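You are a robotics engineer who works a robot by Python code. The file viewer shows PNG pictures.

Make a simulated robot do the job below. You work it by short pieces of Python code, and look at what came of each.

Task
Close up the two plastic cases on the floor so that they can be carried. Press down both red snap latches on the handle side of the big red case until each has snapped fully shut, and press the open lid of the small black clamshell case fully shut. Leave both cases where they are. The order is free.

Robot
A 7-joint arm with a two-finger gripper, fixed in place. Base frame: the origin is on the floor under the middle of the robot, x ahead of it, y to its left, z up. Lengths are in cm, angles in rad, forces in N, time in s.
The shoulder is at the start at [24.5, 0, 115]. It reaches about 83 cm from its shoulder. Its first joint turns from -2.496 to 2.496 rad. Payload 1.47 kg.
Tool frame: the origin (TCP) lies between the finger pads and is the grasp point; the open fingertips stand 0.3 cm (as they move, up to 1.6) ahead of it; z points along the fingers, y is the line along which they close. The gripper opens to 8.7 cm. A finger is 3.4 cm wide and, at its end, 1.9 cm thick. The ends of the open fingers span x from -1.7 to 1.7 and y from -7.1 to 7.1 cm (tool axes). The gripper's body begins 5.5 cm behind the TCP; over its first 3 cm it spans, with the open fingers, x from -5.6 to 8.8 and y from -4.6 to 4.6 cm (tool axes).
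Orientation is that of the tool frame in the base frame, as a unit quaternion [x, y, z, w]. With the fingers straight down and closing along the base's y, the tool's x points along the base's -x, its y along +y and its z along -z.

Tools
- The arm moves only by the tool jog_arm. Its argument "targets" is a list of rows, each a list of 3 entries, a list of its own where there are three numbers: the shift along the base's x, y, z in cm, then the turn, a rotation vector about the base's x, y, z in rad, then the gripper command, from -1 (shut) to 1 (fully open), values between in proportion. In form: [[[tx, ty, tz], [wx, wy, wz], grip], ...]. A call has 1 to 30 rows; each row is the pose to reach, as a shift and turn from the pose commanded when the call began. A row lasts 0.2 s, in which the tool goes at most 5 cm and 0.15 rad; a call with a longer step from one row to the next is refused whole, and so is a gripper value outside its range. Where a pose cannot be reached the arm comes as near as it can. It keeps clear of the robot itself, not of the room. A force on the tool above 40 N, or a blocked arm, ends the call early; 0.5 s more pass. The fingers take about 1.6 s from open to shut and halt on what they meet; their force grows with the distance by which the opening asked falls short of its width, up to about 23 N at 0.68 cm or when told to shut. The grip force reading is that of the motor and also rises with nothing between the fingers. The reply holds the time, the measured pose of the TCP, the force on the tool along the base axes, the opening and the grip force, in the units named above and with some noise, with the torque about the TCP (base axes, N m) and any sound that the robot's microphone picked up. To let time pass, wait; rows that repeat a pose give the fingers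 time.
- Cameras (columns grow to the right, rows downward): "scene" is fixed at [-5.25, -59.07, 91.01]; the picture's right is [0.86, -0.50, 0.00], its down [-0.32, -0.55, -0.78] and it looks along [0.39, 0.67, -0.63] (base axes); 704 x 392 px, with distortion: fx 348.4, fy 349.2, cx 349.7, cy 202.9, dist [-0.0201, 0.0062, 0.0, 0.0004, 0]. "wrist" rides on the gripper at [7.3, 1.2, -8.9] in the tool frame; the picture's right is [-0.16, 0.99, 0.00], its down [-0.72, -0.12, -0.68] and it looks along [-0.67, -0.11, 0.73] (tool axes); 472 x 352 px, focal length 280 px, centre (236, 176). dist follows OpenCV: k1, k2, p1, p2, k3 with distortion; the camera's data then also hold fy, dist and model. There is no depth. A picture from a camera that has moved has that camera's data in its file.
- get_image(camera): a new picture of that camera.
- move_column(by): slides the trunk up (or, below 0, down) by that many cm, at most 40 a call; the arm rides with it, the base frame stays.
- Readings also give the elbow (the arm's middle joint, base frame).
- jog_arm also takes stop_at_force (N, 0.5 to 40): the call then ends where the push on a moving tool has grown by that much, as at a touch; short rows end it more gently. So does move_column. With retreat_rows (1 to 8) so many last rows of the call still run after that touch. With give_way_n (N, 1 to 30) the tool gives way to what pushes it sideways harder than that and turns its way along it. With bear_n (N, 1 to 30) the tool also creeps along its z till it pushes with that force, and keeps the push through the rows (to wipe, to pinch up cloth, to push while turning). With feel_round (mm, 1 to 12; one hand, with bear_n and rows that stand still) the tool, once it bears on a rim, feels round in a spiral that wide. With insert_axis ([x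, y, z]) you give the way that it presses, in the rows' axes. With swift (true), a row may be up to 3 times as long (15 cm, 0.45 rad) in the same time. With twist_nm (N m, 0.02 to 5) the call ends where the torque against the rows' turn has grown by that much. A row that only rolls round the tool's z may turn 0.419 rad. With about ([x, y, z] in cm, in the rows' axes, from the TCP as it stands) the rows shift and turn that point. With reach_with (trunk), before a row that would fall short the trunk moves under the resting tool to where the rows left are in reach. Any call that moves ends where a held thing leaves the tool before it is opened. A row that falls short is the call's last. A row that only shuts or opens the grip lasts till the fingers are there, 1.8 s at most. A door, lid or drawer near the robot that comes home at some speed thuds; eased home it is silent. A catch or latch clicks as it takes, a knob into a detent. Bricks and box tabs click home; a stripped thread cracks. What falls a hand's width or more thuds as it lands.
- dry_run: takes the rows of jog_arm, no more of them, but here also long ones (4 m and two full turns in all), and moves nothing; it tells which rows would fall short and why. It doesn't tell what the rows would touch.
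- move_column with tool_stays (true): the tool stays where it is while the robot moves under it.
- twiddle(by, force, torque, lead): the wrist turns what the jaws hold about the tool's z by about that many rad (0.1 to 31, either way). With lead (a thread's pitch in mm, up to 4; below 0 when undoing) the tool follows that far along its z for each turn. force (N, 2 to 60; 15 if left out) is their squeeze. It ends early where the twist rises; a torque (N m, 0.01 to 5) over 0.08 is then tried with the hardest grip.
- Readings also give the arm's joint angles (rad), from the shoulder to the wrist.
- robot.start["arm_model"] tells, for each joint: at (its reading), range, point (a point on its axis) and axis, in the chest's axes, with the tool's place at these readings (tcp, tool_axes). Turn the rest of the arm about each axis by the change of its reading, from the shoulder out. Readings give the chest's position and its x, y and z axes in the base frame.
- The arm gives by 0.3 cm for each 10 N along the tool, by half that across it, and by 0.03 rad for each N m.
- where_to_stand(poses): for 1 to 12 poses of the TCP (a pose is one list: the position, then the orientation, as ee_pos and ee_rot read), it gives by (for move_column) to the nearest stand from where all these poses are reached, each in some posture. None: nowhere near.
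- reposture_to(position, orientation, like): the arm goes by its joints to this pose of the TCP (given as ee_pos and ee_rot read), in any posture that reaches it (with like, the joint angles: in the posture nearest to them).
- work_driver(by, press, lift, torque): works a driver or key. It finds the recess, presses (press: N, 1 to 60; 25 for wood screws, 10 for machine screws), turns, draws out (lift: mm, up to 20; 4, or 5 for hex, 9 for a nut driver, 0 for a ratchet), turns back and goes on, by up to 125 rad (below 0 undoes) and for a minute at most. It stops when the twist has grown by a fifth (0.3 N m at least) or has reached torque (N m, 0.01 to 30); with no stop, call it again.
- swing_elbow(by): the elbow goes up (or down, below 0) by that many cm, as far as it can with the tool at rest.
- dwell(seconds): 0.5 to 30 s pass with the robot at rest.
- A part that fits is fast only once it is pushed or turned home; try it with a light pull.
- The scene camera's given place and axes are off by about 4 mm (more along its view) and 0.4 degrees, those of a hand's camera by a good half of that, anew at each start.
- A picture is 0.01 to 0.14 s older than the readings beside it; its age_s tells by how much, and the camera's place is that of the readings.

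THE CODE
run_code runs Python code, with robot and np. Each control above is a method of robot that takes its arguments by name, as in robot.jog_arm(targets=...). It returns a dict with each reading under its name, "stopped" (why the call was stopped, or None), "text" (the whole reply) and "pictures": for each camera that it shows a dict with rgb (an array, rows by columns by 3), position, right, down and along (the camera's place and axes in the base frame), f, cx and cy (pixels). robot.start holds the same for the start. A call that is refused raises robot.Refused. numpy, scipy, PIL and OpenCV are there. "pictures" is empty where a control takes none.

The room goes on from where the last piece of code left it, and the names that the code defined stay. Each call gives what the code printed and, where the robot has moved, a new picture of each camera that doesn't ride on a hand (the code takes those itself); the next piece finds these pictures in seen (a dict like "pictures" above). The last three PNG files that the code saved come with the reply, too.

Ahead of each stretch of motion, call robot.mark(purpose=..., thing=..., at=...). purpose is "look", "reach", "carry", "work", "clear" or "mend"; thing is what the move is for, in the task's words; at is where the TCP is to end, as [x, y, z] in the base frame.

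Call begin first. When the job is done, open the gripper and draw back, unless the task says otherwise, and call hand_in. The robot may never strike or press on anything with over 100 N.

Request:
begin()

```text
The code runs in /workdir/runs/start0.
t: 0.0
ee_pos: [34.86, -8.84, 56.17]
ee_rot: [0.0, 1.0, 0.0, 0.0]
wrist_force: [-0.2, -1.8, 0.6]
ft_torque: [-0.02, 0.0, 0.02]
finger_gap: 8.66
grip_force: 0.0
joint angles: [0.806, -0.182, 0.284, 0.623, 0.499, -0.613, -0.344]
elbow: [19.73, -3.26, 77.45]
trunk travel left (down, up): [-44.0, 80.0]
chest position: [0.02, 0.06, 106.36]
chest axes: [[1.0, 0.0002, 0.0], [-0.0002, 1.0, 0.0], [0.0, 0.0, 1.0]]
at 0 s; pictures: scene
```

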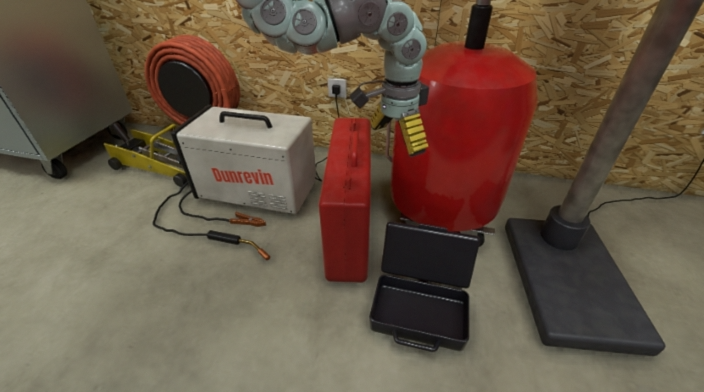

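```python
from PIL import Image
import cv2
print({k:(v if k not in('pictures',) else None) for k,v in robot.start.items()})
s=robot.get_image(camera="scene"); w=robot.get_image(camera="wrist")
print(s['text']); print(w['text'])
S0=s['pictures']['scene']; W0=w['pictures']['wrist']
print({k:v for k,v in S0.items() if k!='rgb'});print({k:v for k,v in W0.items() if k!='rgb'})
def crop(p,box,sc,name):
    im=Image.fromarray(p['rgb']).crop(box); im=im.resize((int(im.width*sc),int(im.height*sc)),Image.BICUBIC); im.save(name)
crop(S0,(290,100,510,370),4,'s.png'); crop(W0,(0,0,472,352),2.5,'w.png')
```

```text
{'stopped': None, 'text': 't: 0.0\nee_pos: [34.86, -8.84, 56.17]\nee_rot: [0.0, 1.0, 0.0, 0.0]\nwrist_force: [-0.2, -1.8, 0.6]\nft_torque: [-0.02, 0.0, 0.02]\nfinger_gap: 8.66\ngrip_force: 0.0\njoint angles: [0.806, -0.182, 0.284, 0.623, 0.499, -0.613, -0.344]\nelbow: [19.73, -3.26, 77.45]\ntrunk travel left (down, up): [-44.0, 80.0]\nchest position: [0.02, 0.06, 106.36]\nchest axes: [[1.0, 0.0002, 0.0], [-0.0002, 1.0, 0.0], [0.0, 0.0, 1.0]]', 't': 0.0, 'ee_pos': [34.86, -8.84, 56.17], 'ee_rot': [0.0, 1.0, 0.0, 0.0], 'wrist_force': [-0.2, -1.8, 0.6], 'ft_torque': [-0.02, 0.0, 0.02], 'finger_gap': 8.66, 'grip_force': 0.0, 'joint angles': [0.806, -0.182, 0.284, 0.623, 0.499, -0.613, -0.344], 'elbow': [19.73, -3.26, 77.45], 'trunk travel left (down, up)': [-44.0, 80.0], 'chest position': [0.02, 0.06, 106.36], 'chest axes': [[1.0, 0.0002, 0.0], [-0.0002, 1.0, 0.0], [0.0, 0.0, 1.0]], 'pictures': None, 'arm_model': {'at': [0.80704, -0.18082, 0.28501, 0.62396, 0.49969, -0.61313, -0.34383], 'range': [[-2.46091, 2.46091], [-0.41888, 0.64577], [-0.62832, 0.62832], [-0.29671, 0.64577], [-2.86234, 2.86234], [-0.68068, 0.68068], [-3.00197, 3.00197]], 'point': [[24.5, 0.0, 8.5], [22.77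, 1.81, -9.01], [18.53, 4.33, -16.9], [19.51, -3.41, -29.14], [23.77, -4.94, -27.89], [34.85, -8.91, -32.04], [34.85, -8.91, -38.04]], 'axis': [[0.0, 0.0, -1.0], [-2.1667, -2.075, 0.0], [-1.1849, 1.2373, 1.032], [-1.6621, -3.1337, 1.8487], [0.9078, -0.325, 0.2653], [-1.0112, -2.8244, 0.0004], [0.0001, -0.0002, -1.0]], 'slides': [False, False, False, False, False, False, False], 'tcp': [34.86, -8.91, -50.28], 'tool_axes': [[-1.0, 0.0, -0.0001], [0.0, 1.0, -0.0002], [0.0001, -0.0002, -1.0]]}}
taken
taken
{'position': array([ -5.25, -59.07,  91.01]), 'right': array([ 0.8646, -0.5025,  0.    ]), 'down': array([-0.3175, -0.5462, -0.7751]), 'along': array([ 0.3895,  0.6702, -0.6318]), 'f': 348.4, 'cx': 349.7, 'cy': 202.9, 'fy': 349.2, 'dist': array([-0.0201,  0.0062,  0.    ,  0.0004,  0.    ]), 'model': 'radial', 'age_s': 0.05}
{'position': array([27.53, -7.67, 65.16]), 'right': array([1.588e-01, 9.873e-01, 8.000e-04]), 'down': array([ 0.7231, -0.1169,  0.6808]), 'along': array([ 0.6723, -0.1075, -0.7324]), 'f': 279.7, 'cx': 236.0, 'cy': 176.0, 'age_s': 0.023}
at 0 s; pictures: s.png, w.png
```

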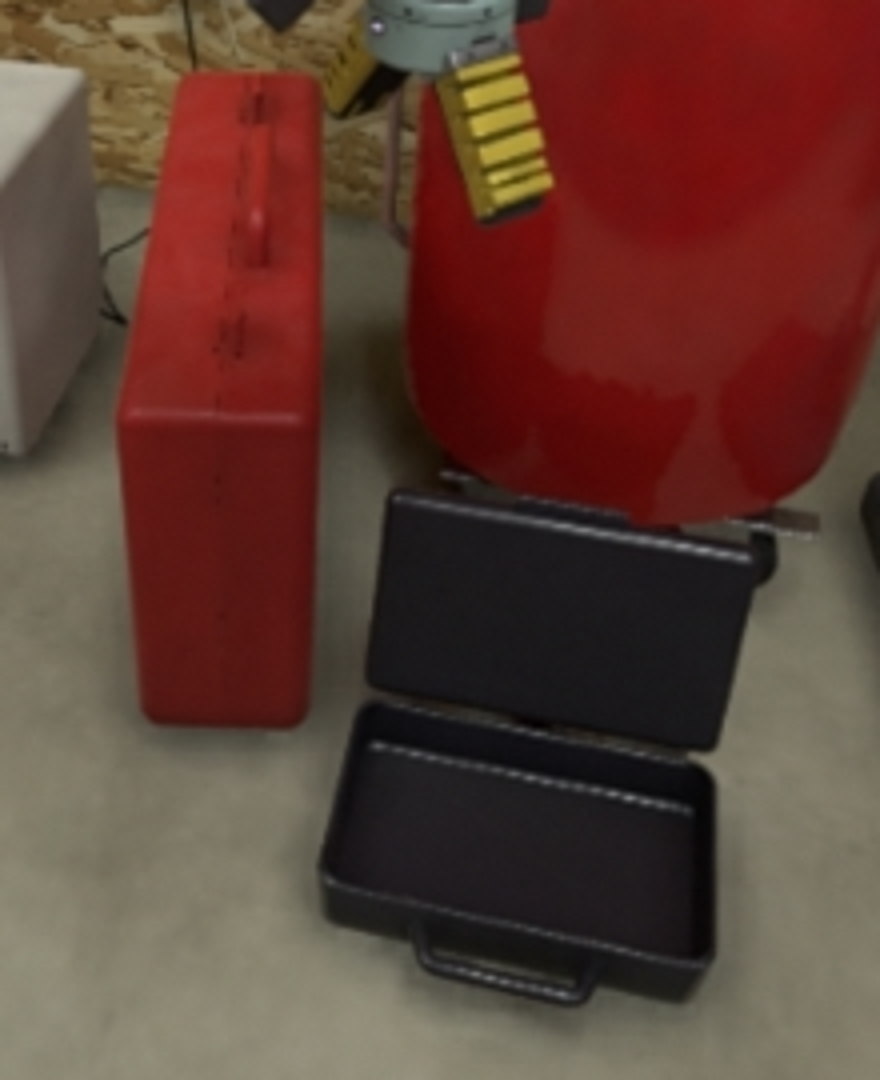

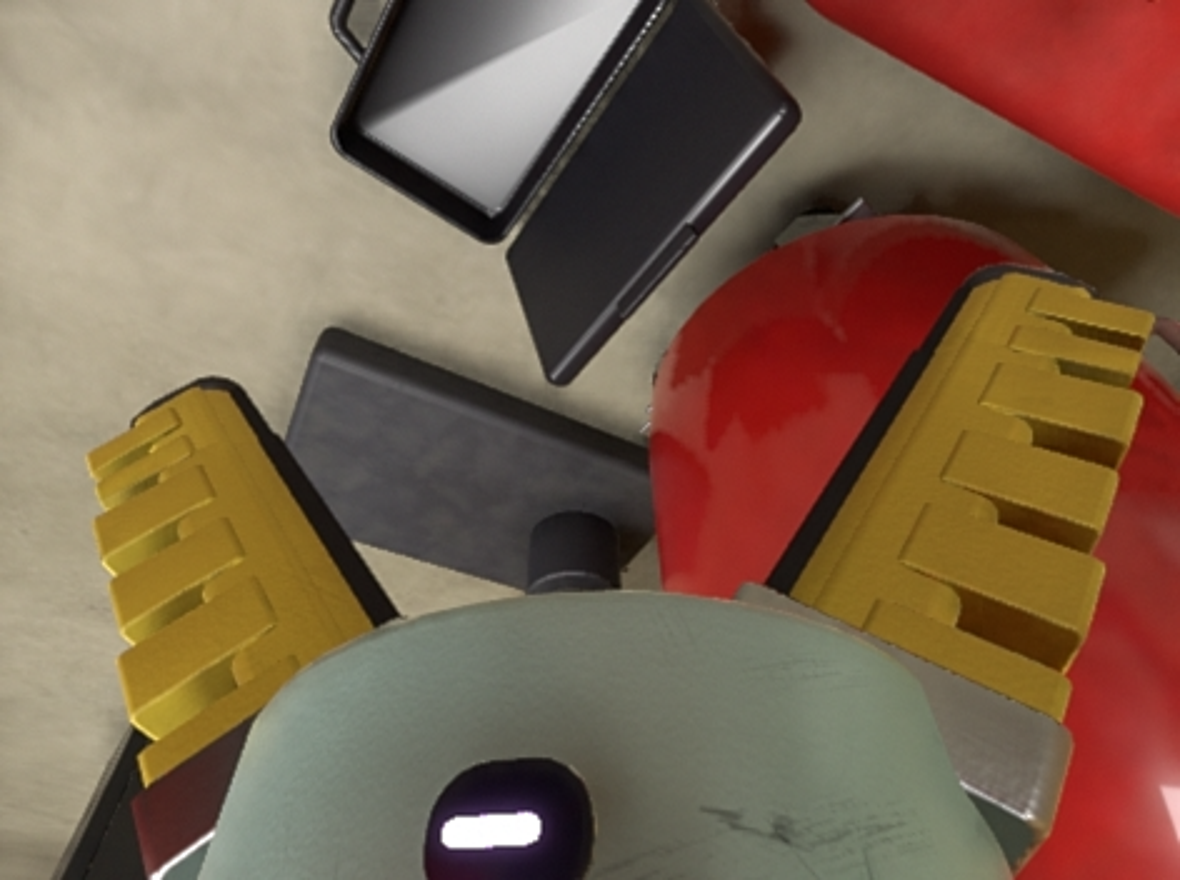

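```python
from scipy.spatial.transform import Rotation as Rot
def avg(cam,n=8):
    ims=[]
    for i in range(n):
        p=robot.get_image(camera=cam)['pictures'][cam]; ims.append(p['rgb'].astype(float))
    p=dict(p); p['rgb']=np.clip(np.mean(ims,0),0,255).astype(np.uint8); return p
def ray(p,u,v):
    fy=p.get('fy',p['f'])
    if 'dist' in p:
        K=np.array([[p['f'],0,p['cx']],[0,fy,p['cy']],[0,0,1]])
        x,y=cv2.undistortPoints(np.array([[[u,v]]],float),K,np.array(p['dist']))[0,0]
    else: x,y=(u-p['cx'])/p['f'],(v-p['cy'])/fy
    d=p['right']*x+p['down']*y+p['along']; return np.array(p['position']),d/np.linalg.norm(d)
def onz(p,u,v,z):
    o,d=ray(p,u,v); return o+d*(z-o[2])/d[2]
def proj(p,X):
    X=np.atleast_2d(np.array(X,float))-p['position']
    c=np.stack([X@p['right'],X@p['down'],X@p['along']],1)
    K=np.array([[p['f'],0,p['cx']],[0,p.get('fy',p['f']),p['cy']],[0,0,1]])
    uv,_=cv2.projectPoints(c,np.zeros(3),np.zeros(3),K,np.array(p.get('dist',np.zeros(5)),float))
    return uv[:,0]
def tri(*obs):
    A=np.zeros((3,3));b=np.zeros(3);R=[ray(*o) for o in obs]
    for o,d in R:
        M=np.eye(3)-np.outer(d,d);A+=M;b+=M@o
    X=np.linalg.solve(A,b)
    return X.round(2),[round(float(np.linalg.norm(np.cross(X-o,d))),2) for o,d in R]
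def crop(p,box,sc,name,gamma=1.0):
    a=(255*(p['rgb']/255.)**gamma).astype(np.uint8)
    im=Image.fromarray(a).crop(box); im=im.resize((int(im.width*sc),int(im.height*sc)),Image.BICUBIC); im.save(name)
S0=avg('scene',12);W0=avg('wrist',6)
crop(S0,(310,110,390,220),10,'s1.png',0.8)
crop(S0,(360,210,490,360),7,'s2.png',0.6)
crop(S0,(0,0,704,392),2,'s3.png',0.9)
```

```text
at 0 s; pictures: s1.png, s2.png, s3.png
```

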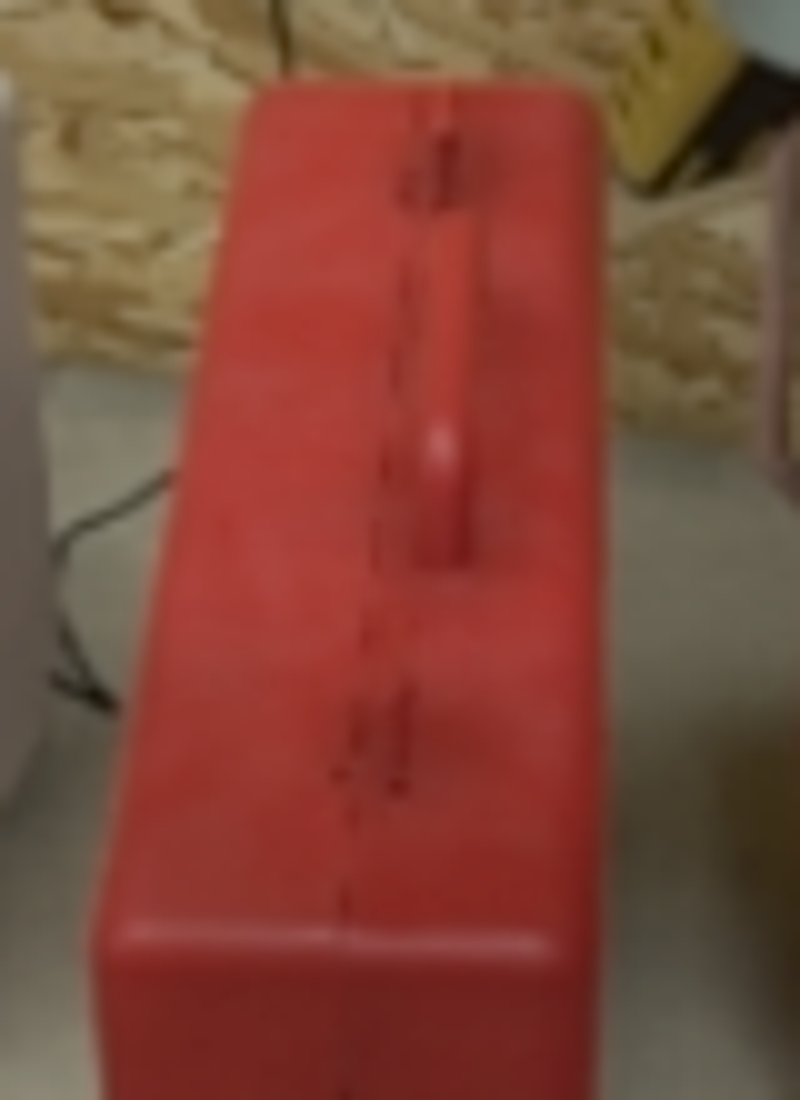

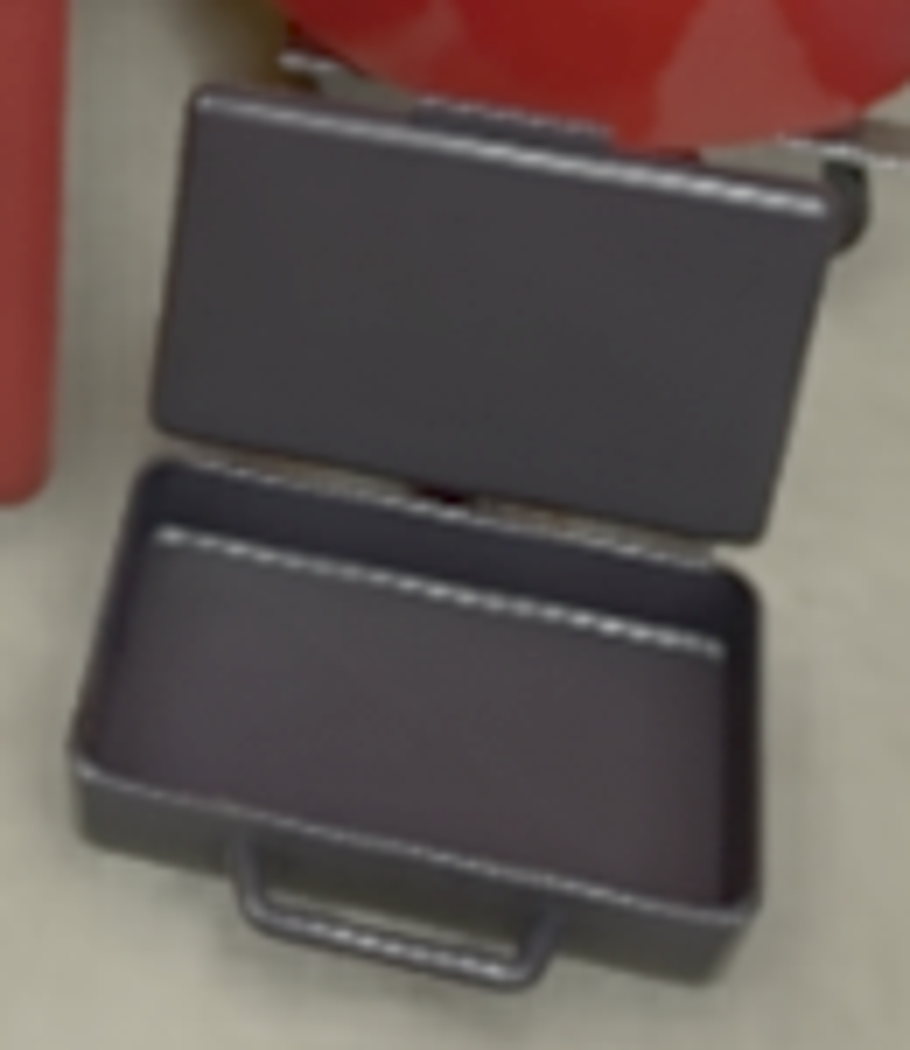

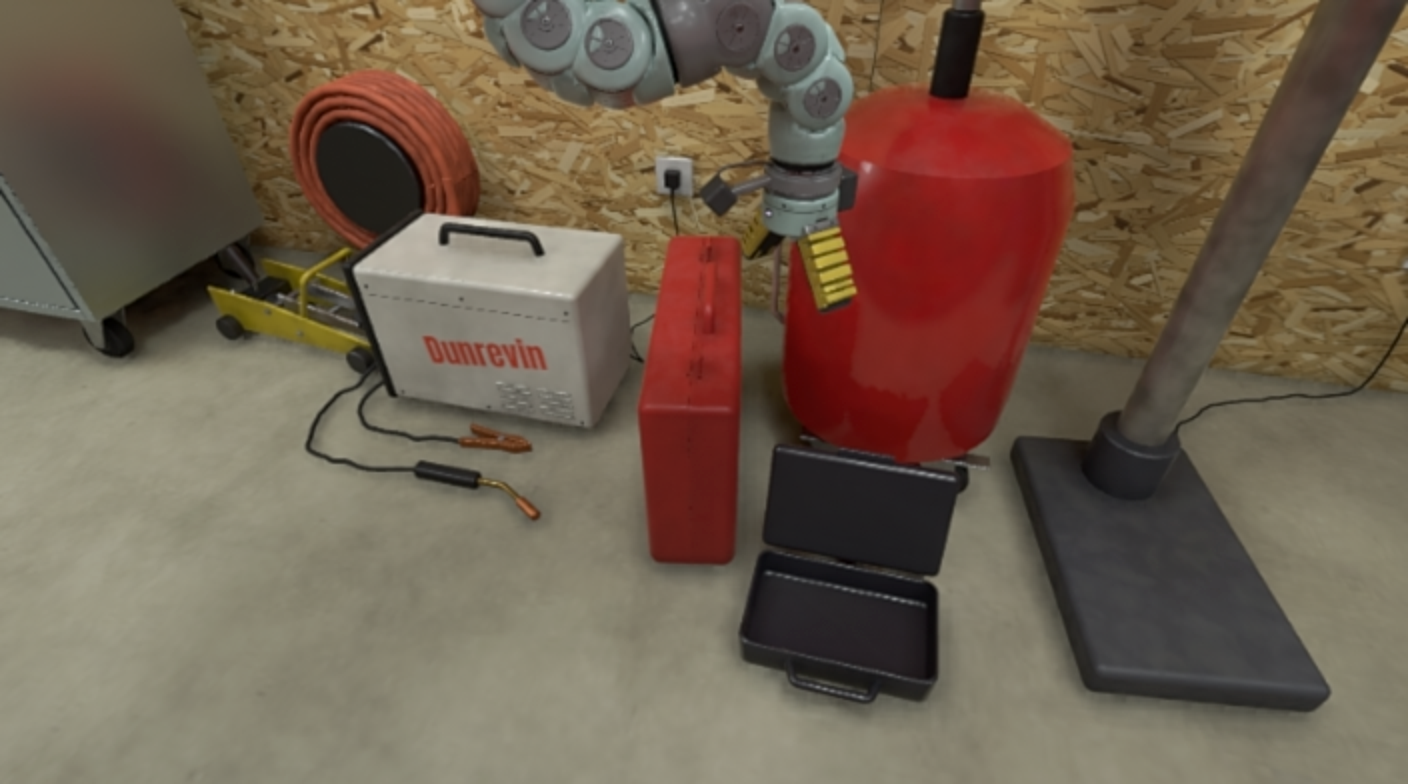

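```python
s2=lambda x,y:(S0,360+x/7,210+y/7); s1=lambda x,y:(S0,310+x/10,110+y/10); w0=lambda x,y:(W0,x/2.5,y/2.5)
print('lid TL',tri(s2(195,92),w0(797,112)))
print('lid TR',tri(s2(835,192),w0(557,383)))
print('lid BR',tri(s2(765,545),w0(508,257)))
print('rim BR',tri(s2(750,578),w0(497,242)))
print('rim FR',tri(s2(752,915),w0(333,143)))
print('tab L',tri(s2(420,100),w0(695,230)),'tab R',tri(s2(612,130),w0(622,315)))
print('base floor FL',onz(*s2(82,835),0),'FR',onz(*s2(725,985),0))
for z in (5,6,7): print(z,[onz(*s2(*q),z).round(1) for q in [(72,765),(755,915),(755,575),(140,455)]])
print('red floor',onz(S0,326,281,0),onz(S0,366,282,0))
for z in (28,30,32,34,36): print(z,[onz(*s1(*q),z).round(1) for q in [(100,930),(595,945),(600,85),(255,80),(380,750),(435,170),(440,560)]])
print([onz(*w0(*q),32).round(1) for q in [(810,0),(1180,215)]],[onz(*w0(*q),0).round(1) for q in [(810,0),(1180,215)]])
```

```text
lid TL (array([44.12,  2.79, 19.27]), [0.0, 0.0])
lid TR (array([ 62.71, -16.07,  19.84]), [0.27, 0.27])
lid BR (array([ 58.81, -20.64,   4.35]), [0.25, 0.25])
rim BR (array([ 57.32, -21.38,   3.92]), [0.23, 0.23])
rim FR (array([ 46.02, -32.86,   4.21]), [0.2, 0.2])
tab L (array([50.21, -4.22, 21.41]), [0.29, 0.29]) tab R (array([55.84, -9.84, 21.6 ]), [0.21, 0.21])
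base floor FL [ 27.54531023 -15.19224526   0.        ] FR [ 45.70326613 -33.24783369   0.        ]
5 [array([ 27.1, -14.8,   5. ]), array([ 45.9, -33.2,   5. ]), array([ 57.1, -21.9,   5. ]), array([38.1, -3.3,  5. ])]
6 [array([ 26.7, -15.4,   6. ]), array([ 45.3, -33.5,   6. ]), array([ 56.4, -22.3,   6. ]), array([37.6, -3.9,  6. ])]
7 [array([ 26.3, -15.9,   7. ]), array([ 44.7, -33.8,   7. ]), array([ 55.7, -22.7,   7. ]), array([37.1, -4.6,  7. ])]
red floor [ 2.40761553e+01  6.71492202e+00 -1.42108547e-14] [35.09382339 -0.14828564  0.        ]
28 [array([26.2, 12. , 28. ]), array([38.1,  4.3, 28. ]), array([68. , 50.6, 28. ]), array([56.1, 58.1, 28. ]), array([37.5, 15.5, 28. ]), array([58.4, 47.5, 28. ]), array([44.5, 23.6, 28. ])]
30 [array([25.2,  9.7, 30. ]), array([36.7,  2.3, 30. ]), array([65.7, 47.1, 30. ]), array([54.2, 54.3, 30. ]), array([36.1, 13.1, 30. ]), array([56.4, 44.1, 30. ]), array([42.9, 21. , 30. ])]
32 [array([24.2,  7.5, 32. ]), array([35.4,  0.3, 32. ]), array([63.4, 43.6, 32. ]), array([52.2, 50.6, 32. ]), array([34.8, 10.8, 32. ]), array([54.4, 40.8, 32. ]), array([41.3, 18.4, 32. ])]
34 [array([23.2,  5.2, 34. ]), array([34. , -1.7, 34. ]), array([61.1, 40.1, 34. ]), array([50.3, 46.9, 34. ]), array([33.4,  8.4, 34. ]), array([52.4, 37.4, 34. ]), array([39.7, 15.8, 34. ])]
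36 [array([22.2,  3. , 36. ]), array([32.6, -3.7, 36. ]), array([58.7, 36.7, 36. ]), array([48.3, 43.2, 36. ]), array([32.1,  6. , 36. ]), array([50.3, 34. , 36. ]), array([38.1, 13.1, 36. ])]
[array([35.2,  0.2, 32. ]), array([47.5, 18.9, 32. ])] [array([42.5,  7.9,  0. ]), array([66.8, 44.6,  0. ])]
at 0 s; pictures: none, as the robot has not moved
```

```python
R0=Rot.from_quat([0,1,0,0])
def ori(yaw,tilt=(0,0,0)): return Rot.from_rotvec(tilt)*Rot.from_rotvec([0,0,yaw])*R0
def pose(p,R): return list(map(float,p))+list(map(float,R.as_quat()))
for yaw in (0,0.5,1.0):
    for nm,ps in dict(near=[[34.5,10.5,44],[34.5,10.5,33]],far=[[54,40,42],[54,40,33]],lid=[[52,-2,24],[52,-2,18],[38,-22,6]]).items():
        r=robot.where_to_stand(poses=[pose(p,ori(yaw)) for p in ps]); print(yaw,nm,r['text'])
    r=robot.where_to_stand(poses=[pose(p,ori(yaw)) for p in [[34.5,10.5,44],[34.5,10.5,33],[54,40,42],[54,40,33],[52,-2,24],[52,-2,18],[38,-22,6]]]); print(yaw,'all',r['text'])
# tank
from scipy.optimize import least_squares
obs=[(S0,784/2,360/2),(S0,790/2,270/2),(S0,1066/2,220/2),(S0,1030/2,330/2),(S0,1012/2,390/2),w0(650,450),w0(662,580)]
def f(x):
    out=[]
    for ob in obs:
        o,d=ray(*ob); d2=d[:2]/np.linalg.norm(d[:2]); v=x[:2]-o[:2]; out.append(abs(d2[0]*v[1]-d2[1]*v[0])-x[2])
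    return out
r=least_squares(f,[72,15,20]);print(r.x,np.round(r.fun,2))
for z in (50,55,60,65): print(z,proj(S0,[r.x[0],r.x[1],z])*2)
```

```text
0 near by: -10.0
0 far by: -40.0
0 lid by: -40.0
0 all by: None
0.5 near by: -10.0
0.5 far by: -40.0
0.5 lid by: -40.0
0.5 all by: None
1.0 near by: -10.0
1.0 far by: -40.0
1.0 lid by: -40.0
1.0 all by: None
[74.41467719 10.00766887 19.31528982] [-0.19  0.19 -0.36 -0.04  0.41 -0.   -0.  ]
50 [[929.25423401 195.22366462]]
55 [[936.36140503 161.78826174]]
60 [[943.90591023 126.24159181]]
65 [[951.93011326  88.382449  ]]
at 0 s; pictures: scene
```

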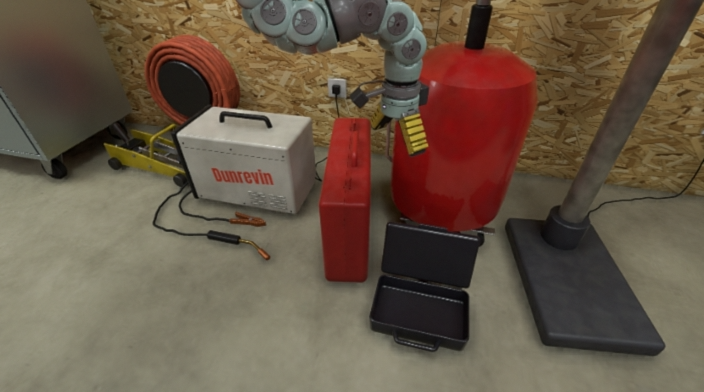

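```python
AM=robot.start['arm_model']
def fk(q,chest):
    pts=np.array(AM['point']+[AM['tcp']],float); ax=np.array(AM['axis'],float); T=np.array(AM['tool_axes'],float)
    for i in range(7):
        R=Rot.from_rotvec(ax[i]*(q[i]-AM['at'][i])); c=pts[i].copy()
        pts[i+1:]=R.apply(pts[i+1:]-c)+c
        if i<6: ax[i+1:]=R.apply(ax[i+1:])
        T=R.apply(T)
    return pts+np.array(chest),Rot.from_matrix(T.T)
rng=np.array(AM['range'])
def ik(p,R,chest,q0,w=0.3):
    nrm=np.linalg.norm(AM['axis'],axis=1)
    def f(q):
        P,Rq=fk(q,chest); return np.r_[P[-1]-p,30*(Rq*R.inv()).as_rotvec(),w*(q-q0)*nrm]
    r=least_squares(f,np.clip(q0,rng[:,0]+1e-3,rng[:,1]-1e-3),bounds=(rng[:,0],rng[:,1])); return r.x,np.linalg.norm(r.fun[:6])
q=np.array(robot.start['joint angles'])
np.set_printoptions(precision=2,suppress=True,linewidth=160)
for p,yaw,cz in [([34.9,-8.8,44],0,94),([34.5,0,44],0.5,94),([34.5,10.5,42],1,94),([34.5,10.5,33],1,94),([34.5,10.5,42],1,85),([44,25,42],1,75),([54,40,42],1,68),([54,40,33],1,68),([45,20,44],0.8,68),([52,-2,40],0.8,68),([55,-5,19],0.8,68),([38,-22,6],0.8,68)]:
    q,e=ik(np.array(p),ori(yaw),[0,0,cz],q); P,_=fk(q,[0,0,cz]); print(p,yaw,cz,'q',q,'e %.2f'%e,'elbow',P[3])
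print(robot.dry_run(targets=[[[0,19,-12],[0,0,1.0],-1]])['text'])
print(robot.dry_run(targets=[[[0,19,-12],[0,0,1.0],-1],[[0,19,-23],[0,0,1.0],-1]])['text'])
```

```text
[34.9, -8.8, 44] 0 94 q [ 0.81 -0.18  0.28  0.63  0.5  -0.62 -0.34] e 0.00 elbow [19.48 -3.35 64.85]
[34.5, 0, 44] 0.5 94 q [ 0.1  -0.23  0.21  0.65  0.34 -0.61 -0.23] e 1.13 elbow [19.57 -4.38 64.4 ]
[34.5, 10.5, 42] 1 94 q [-0.83 -0.18  0.18  0.59  0.32 -0.59  0.09] e 0.01 elbow [27.04 -3.75 64.21]
[34.5, 10.5, 33] 1 94 q [-1.06 -0.07  0.1   0.31  0.22 -0.34 -0.01] e 0.08 elbow [29.5   2.92 65.18]
[34.5, 10.5, 42] 1 85 q [-0.57 -0.04  0.63  0.65  1.35 -0.6   0.55] e 2.62 elbow [36.25 -3.74 62.94]
[44, 25, 42] 1 75 q [-1.2   0.16  0.56  0.39  1.12 -0.68  0.2 ] e 0.03 elbow [37.96  9.56 59.79]
[54, 40, 42] 1 68 q [-1.08  0.34  0.1   0.25  0.11 -0.61 -0.04] e 12.20 elbow [35.99 15.01 59.41]
[54, 40, 33] 1 68 q [-1.07  0.27  0.1   0.25  0.13 -0.55 -0.03] e 12.78 elbow [35.89 14.74 55.5 ]
[45, 20, 44] 0.8 68 q [-1.04  0.54  0.14 -0.05 -0.01 -0.48 -0.04] e 0.02 elbow [35.02 10.55 71.45]
[52, -2, 40] 0.8 68 q [-0.37  0.51  0.27 -0.07  0.03 -0.42 -0.97] e 0.01 elbow [40.29  0.03 69.77]
[55, -5, 19] 0.8 68 q [ 0.01  0.14  0.1   0.25  0.18 -0.46 -0.91] e 1.71 elbow [39.68 -3.13 47.39]
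[38, -22, 6] 0.8 68 q [ 0.82  0.02  0.09  0.25  0.2  -0.34 -1.72] e 6.47 elbow [29.47 -9.6  42.19]
would fall short: row 1 (row 1: the arm would meet the robot's body; short by 21.3 cm and 0.942 rad; another posture of the arm reaches the last pose; with reach_with the robot looks for a place from which the rows are in reach)
would fall short: row 1, 2 (row 1: the arm would meet the robot's body; short by 21.3 cm and 0.942 rad; the last pose is in reach with the trunk moved by -10.0 cm; with reach_with the robot looks for a place from which the rows are in reach)
at 0 s; pictures: scene
```

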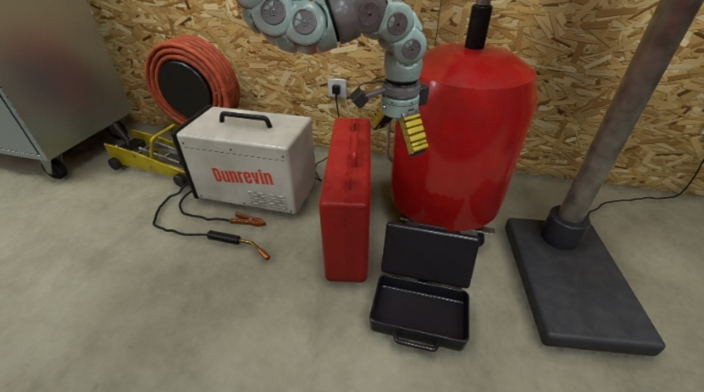

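```python
def dr(rows): 
    r=robot.dry_run(targets=rows); return r['text']
for t,w in [([0,19,0],0),([0,19,0],1.0),([0,5,0],0),([0,0,-5],0),([0,0,-10],0),([5,0,0],0),([10,10,0],0),([10,10,0],0.5),([0,0,0],1.0),([0,0,0],-1.0),([5,19,0],1),([19,49,15],1),([19,49,25],1),([0,-10,0],0)]:
    print(t,w,dr([[t,[0,0,w],-1]]))
print({k:v for k,v in robot.dry_run(targets=[[[5,0,0],[0,0,0],1]]).items()})
print(robot.where_to_stand(poses=[pose([54,40,33],ori(1))]))
```

```text
[0, 19, 0] 0 would fall short: row 1 (row 1: the arm would meet the robot's body; short by 17.7 cm and 0.0 rad; another posture of the arm reaches the last pose; with reach_with the robot looks for a place from which the rows are in reach)
[0, 19, 0] 1.0 would fall short: row 1 (row 1: the arm would meet the robot's body; short by 17.5 cm and 0.925 rad; another posture of the arm reaches the last pose; with reach_with the robot looks for a place from which the rows are in reach)
[0, 5, 0] 0 would fall short: row 1 (row 1: the arm would meet the robot's body; short by 3.8 cm and 0.0 rad; the last pose is in reach with the trunk moved by 10.0 cm; with reach_with the robot looks for a place from which the rows are in reach)
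[0, 0, -5] 0 every row is in reach
[0, 0, -10] 0 every row is in reach
[5, 0, 0] 0 every row is in reach
[10, 10, 0] 0 every row is in reach
[10, 10, 0] 0.5 every row is in reach
[0, 0, 0] 1.0 every row is in reach
[0, 0, 0] -1.0 every row is in reach
[5, 19, 0] 1 would fall short: row 1 (row 1: the arm would meet the robot's body; short by 18.2 cm and 0.925 rad; another posture of the arm reaches the last pose; with reach_with the robot looks for a place from which the rows are in reach)
[19, 49, 15] 1 would fall short: row 1 (row 1: the arm would meet the robot's body; short by 53.0 cm and 0.96 rad; another posture of the arm reaches the last pose; with reach_with the robot looks for a place from which the rows are in reach)
[19, 49, 25] 1 would fall short: row 1 (row 1: the arm would meet the robot's body; short by 56.1 cm and 0.977 rad; another posture of the arm reaches the last pose; with reach_with the robot looks for a place from which the rows are in reach)
[0, -10, 0] 0 every row is in reach
{'stopped': None, 'text': 'every row is in reach', 'every row is in reach': '', 'pictures': {}}
{'stopped': None, 'text': 'by: -40.0', 'by': -40.0, 'pictures': {}}
at 0 s; pictures: scene
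```

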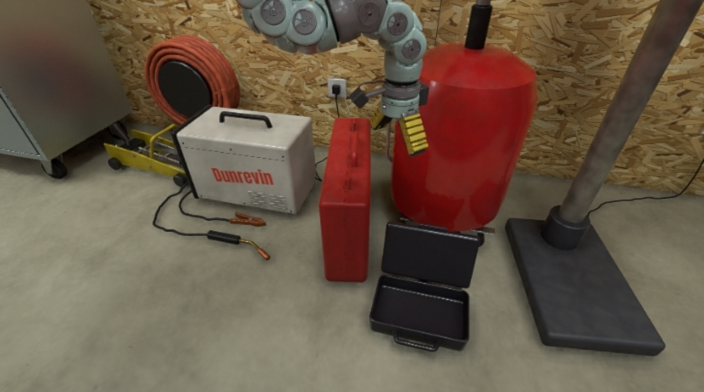

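```python
def wts(ps): return robot.where_to_stand(poses=ps).get('by')
anch=pose([38,-22,6],ori(0.8))
print('anchor',wts([anch]), [ (z,wts([pose([38,-22,z],ori(0.8))])) for z in (0,2,4,8,10,14,18,22)])
for p in [[54,40,38],[54,40,42],[50,30,42],[47,20,42],[46,10,42],[46,10,38],[47,0,38],[47,0,30],[50,-5,30],[54,-7,24],[55,-5,18],[44,25,42],[40,18,42],[34.5,10.5,33],[34.5,10.5,42]]:
    print(p,wts([pose(p,ori(0.9))]),wts([pose(p,ori(0.9)),anch]))
print(dr([[[4,4,-3],[0,0,0.25],-1],[[5,9,-6],[0,0,.5],-1],[[3.5,14,-9],[0,0,.75],-1],[[0,18,-12],[0,0,1],-1]]))
print(dr([[[4,4,-1],[0,0,0.25],-1],[[5,9,-2],[0,0,.5],-1],[[3.5,14,-2],[0,0,.75],-1],[[0,18,-2],[0,0,1],-1]]))
print(dr([[[4,4,0],[0,0,0.25],-1],[[5,9,0],[0,0,.5],-1],[[3.5,14,0],[0,0,.75],-1],[[0,18,0],[0,0,1],-1],[[0,19.5,-12],[0,0,1],-1]]))
```

```text
anchor -40.0 [(0, None), (2, -40.0), (4, -40.0), (8, -40.0), (10, -40.0), (14, -40.0), (18, -40.0), (22, -30.0)]
[54, 40, 38] -40.0 -40.0
[54, 40, 42] -40.0 -40.0
[50, 30, 42] -30.0 None
[47, 20, 42] -20.0 None
[46, 10, 42] -10.0 None
[46, 10, 38] -20.0 None
[47, 0, 38] -20.0 None
[47, 0, 30] -20.0 None
[50, -5, 30] -30.0 -40.0
[54, -7, 24] -40.0 -40.0
[55, -5, 18] -40.0 -40.0
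[44, 25, 42] -20.0 None
[40, 18, 42] -10.0 None
[34.5, 10.5, 33] -20.0 None
[34.5, 10.5, 42] -10.0 None
every row is in reach
would fall short: row 4 (row 4: the arm would meet the robot's body; short by 4.2 cm and 0.192 rad; another posture of the arm reaches the last pose; with reach_with the robot looks for a place from which the rows are in reach)
would fall short: row 4 (row 4: the arm would meet the robot's body; short by 3.8 cm and 0.175 rad; another posture of the arm reaches the last pose; with reach_with the robot looks for a place from which the rows are in reach)
at 0 s; pictures: scene
```

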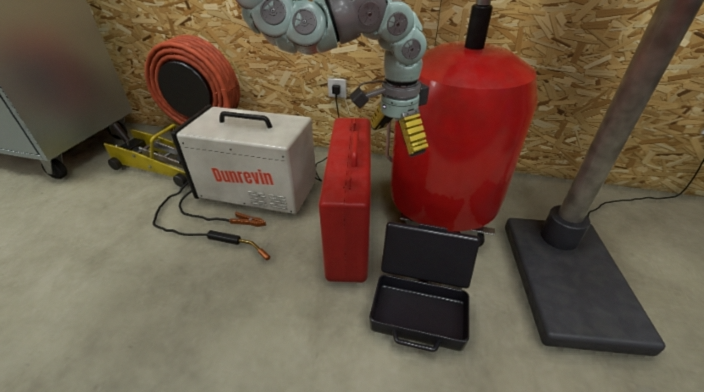

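```python
n=np.array([0.709,0.705,0]);n/=np.linalg.norm(n); a=np.array([n[1],-n[0],0]); Z=np.array([0,0,1.])
def L(s,al,z): return s*n+(42.3+al)*a+z*Z
YAW=np.arctan2(n[1],n[0])
cur_p=np.array(robot.start['ee_pos']); cur_R=Rot.from_quat(robot.start['ee_rot'])
def rows_of(ps,grip=-1,p0=None,Rr=None):
    p0=cur_p if p0 is None else p0; Rr=cur_R if Rr is None else Rr
    return [[list(map(float,np.array(p)-p0)),list(map(float,(R*Rr.inv()).as_rotvec())),grip] for p,R in ps]
d=np.deg2rad
path=[(L(32.5,-4,27),22),(L(37,-4,23),22),(L(37,-4,18.5),22),(L(30,-4,20),15),(L(22,-4,20),8),(L(16,-4,16),3),(L(13,-4,10),0),(L(13,-4,5.5),0)]
for tr in (30,32,34,36,38,40):
    print(tr,dr(rows_of([(p+Z*tr,ori(YAW,a*d(t))) for p,t in path])))
```

```text
30 would fall short: row 8 (row 8: the arm is stretched; short by 0.9 cm and 0.0 rad; the last pose is in reach with the trunk moved by -10.0 cm; with reach_with the robot looks for a place from which the rows are in reach)
32 every row is in reach
34 every row is in reach
36 every row is in reach
38 every row is in reach
40 every row is in reach
at 0 s; pictures: scene
```

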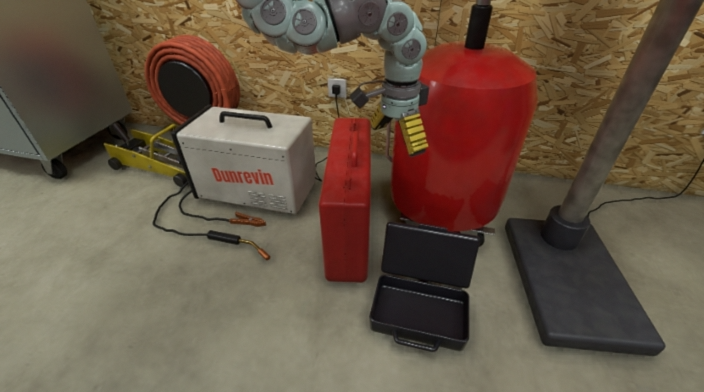

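```python
from scipy.spatial.transform import Slerp
from scipy.interpolate import PchipInterpolator, CubicSpline
def smooth(wps,N):
    P=np.array([cur_p]+[w[0] for w in wps]); Rs=Rot.concatenate([cur_R]+[w[1] for w in wps])
    seg=np.linalg.norm(np.diff(P,axis=0),axis=1)+1e-3; u=np.r_[0,np.cumsum(seg)]/seg.sum()
    cs=CubicSpline(u,P,bc_type='natural'); sl=Slerp(u,Rs)
    t=np.arange(1,N+1)/N; t=np.clip(0.35*t+0.65*(3*t**2-2*t**3),0,u[-1])
    return [(cs(x),sl(x)) for x in t]
def go(ps,grip=-1,**kw):
    global cur_p,cur_R,last
    r=robot.jog_arm(targets=rows_of(ps,grip),**kw); last=r
    if r['stopped'] is None and np.linalg.norm(np.array(r['ee_pos'])-ps[-1][0])<1.5: cur_p,cur_R=np.array(ps[-1][0]),ps[-1][1]
    else: cur_p,cur_R=np.array(r['ee_pos']),Rot.from_quat(r['ee_rot'])
    print(r['text']); return r
def col(by,**kw):
    global cur_p,last
    r=robot.move_column(by=by,**kw); last=r
    if r['stopped'] is None:
        if not kw.get('tool_stays'): cur_p=cur_p+Z*by
    else: cur_p=np.array(r['ee_pos'])
    print(r['text']); return r
P1=L(32,-4,56.2)
robot.mark(purpose="reach",thing="open lid of the small black clamshell case",at=list(map(float,L(32,-4,27.2))))
ps=smooth([(P1,ori(YAW,a*d(22)))],10)
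print(dr(rows_of(ps)))
r=go(ps)
W1=avg('wrist',4); crop(W1,(0,0,472,352),2.5,'w.png',0.8)
```

```text
every row is in reach
t: 2.5
ee_pos: [49.75, -4.65, 56.28]
ee_rot: [-0.375, 0.907, 0.073, 0.177]
wrist_force: [0.0, 0.1, 0.2]
ft_torque: [0.0, 0.01, 0.03]
finger_gap: 0.0
grip_force: 16.5
joint angles: [0.36, -0.061, 0.265, 0.499, 0.836, -0.506, -0.911]
elbow: [27.83, -9.02, 76.08]
joints allow a turn about the tool's z of: [5.061, -2.269]
trunk travel left (down, up): [-44.0, 80.0]
chest position: [0.01, 0.06, 106.36]
chest axes: [[1.0, 0.0, -0.0002], [0.0, 1.0, 0.0], [0.0002, 0.0, 1.0]]
at 2 s; pictures: scene, w.png
```

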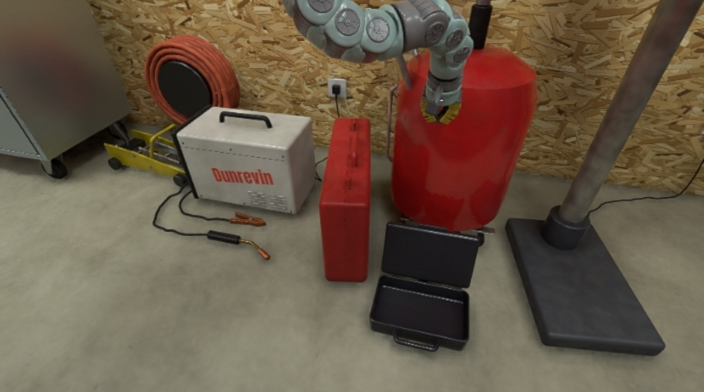

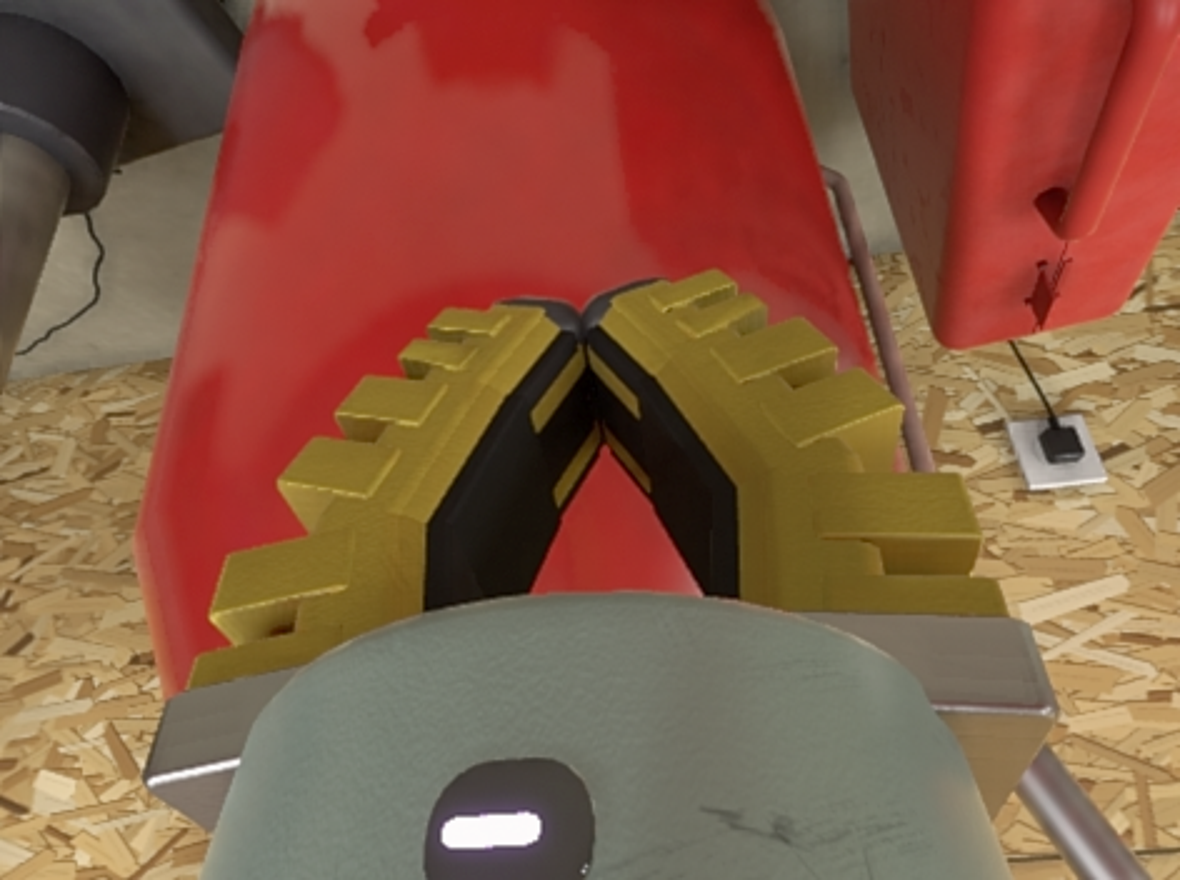

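```python
w1=lambda x,y:(W1,x/2.5,y/2.5)
obs=[(S0,784/2,360/2),(S0,790/2,270/2),(S0,1066/2,220/2),(S0,1030/2,330/2),(S0,1012/2,390/2),w0(650,450),w0(662,580),w1(235,70),w1(190,300),w1(142,510),w1(800,100),w1(870,350)]
r=least_squares(f,[72,15,20]);print(r.x,np.round(r.fun,2)); TK=r.x
print('tank s,al',TK[:2]@n[:2],TK[:2]@a[:2]-42.3)
S1=avg('scene',8)
crop(S1,(340,0,560,170),5,'s1.png',0.8)
crop(W1,(380,60,472,150),10,'w1.png',0.9)
```

```text
[74.32 10.08 19.38] [-0.38  0.01 -0.3   0.01  0.46  0.01  0.01  0.16 -0.19 -0.18  0.15  0.24]
tank s,al 59.80755607017781 2.9515229983990707
at 2 s; pictures: s1.png, w1.png
```

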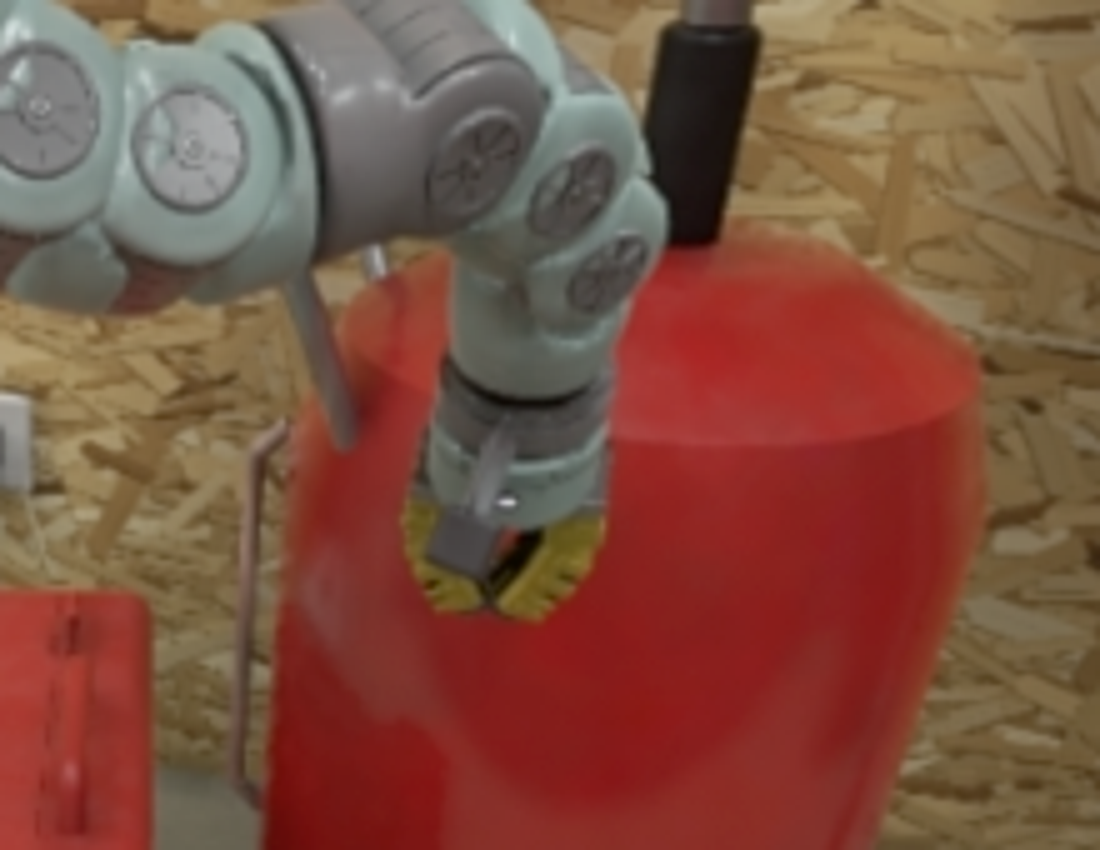

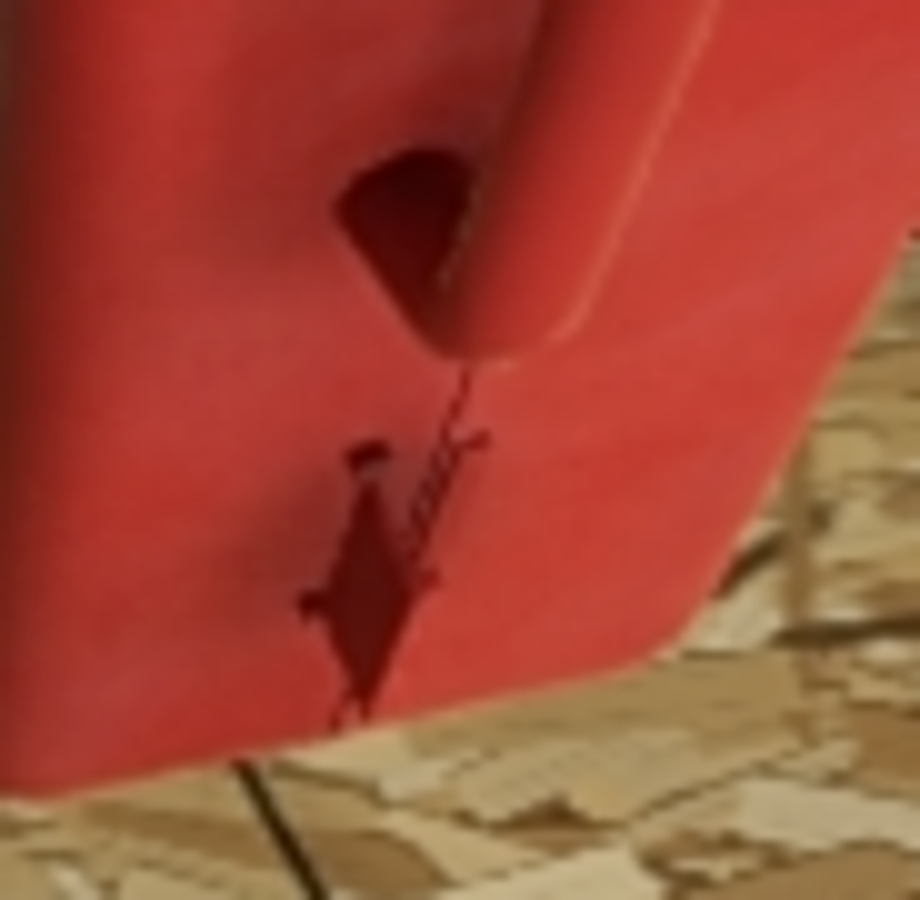

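```python
sc=lambda x,y:(S1,340+x/5,y/5)
o1,d1=ray(*w1(1035,762));_,d2=ray(*w1(1125,878)); N=np.cross(d1,d2)
for q_ in [(347,440),(322,360),(298,285)]:
    o,dd=ray(*sc(*q_)); X=o+dd*((o1-o)@N)/(dd@N); print(X,np.linalg.norm(X[:2]-TK[:2]))
def oncyl(ob):
    o,dd=ray(*ob); v=o[:2]-TK[:2]; A=dd[:2]@dd[:2];B=2*v@dd[:2];C=v@v-TK[2]**2; t=(-B-np.sqrt(B*B-4*A*C))/2/A; return o+t*dd
print(oncyl(sc(347,440)),oncyl(sc(700,445)))
wc=lambda x,y:(W1,380+x/10,60+y/10)
print('far right corner',tri(s1(598,90),wc(0,795)),'far left',tri(s1(255,85),wc(670,655)))
print('far latch near-base',tri(s1(442,205),wc(367,455)),'keeper',tri(s1(405,195),wc(480,440)))
print('far latch far-top',tri(s1(450,85),wc(365,715)),'near-top',tri(s1(445,130),wc(412,595)))
print('handle far top',tri(s1(455,212),wc(500,360)))
```

```text
[55.77 13.48 55.3 ] 18.85036670020277
[53.58 13.58 59.96] 21.027901820400828
[51.8  13.87 63.95] 22.836379383467992
[55.12 12.7  55.68] [61.95 -4.83 59.97]
far right corner (array([61.48, 40.87, 33.32]), [0.07, 0.07]) far left (array([52.8 , 51.76, 31.15]), [0.03, 0.03])
far latch near-base (array([53.02, 37.95, 32.13]), [0.06, 0.06]) keeper (array([51.48, 37.95, 32.91]), [0.08, 0.08])
far latch far-top (array([55.39, 41.43, 34.79]), [0.04, 0.04]) near-top (array([53.27, 38.2 , 34.85]), [0.1, 0.1])
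handle far top (array([49.59, 31.38, 35.72]), [0.06, 0.06])
at 2 s; pictures: none, as the robot has not moved
```

```python
r=col(-29)
W2=avg('wrist',4); crop(W2,(0,0,472,352),2.5,'w.png',0.6)
S2=avg('scene',8); crop(S2,(280,0,560,360),3,'s1.png',0.8)
```

```text
t: 7.1
ee_pos: [49.72, -4.69, 27.29]
ee_rot: [-0.375, 0.907, 0.073, 0.177]
wrist_force: [-0.9, 0.5, 0.7]
ft_torque: [0.0, -0.03, -0.01]
finger_gap: 0.0
grip_force: 16.5
joint angles: [0.36, -0.063, 0.265, 0.499, 0.836, -0.506, -0.909]
elbow: [27.72, -8.82, 47.11]
trunk travel left (down, up): [-15.0, 109.0]
chest position: [0.11, -0.11, 77.48]
chest axes: [[1.0, 0.0, 0.0], [0.0, 1.0, 0.0], [0.0, 0.0, 1.0]]
at 7 s; pictures: scene, w.png, s1.png
```

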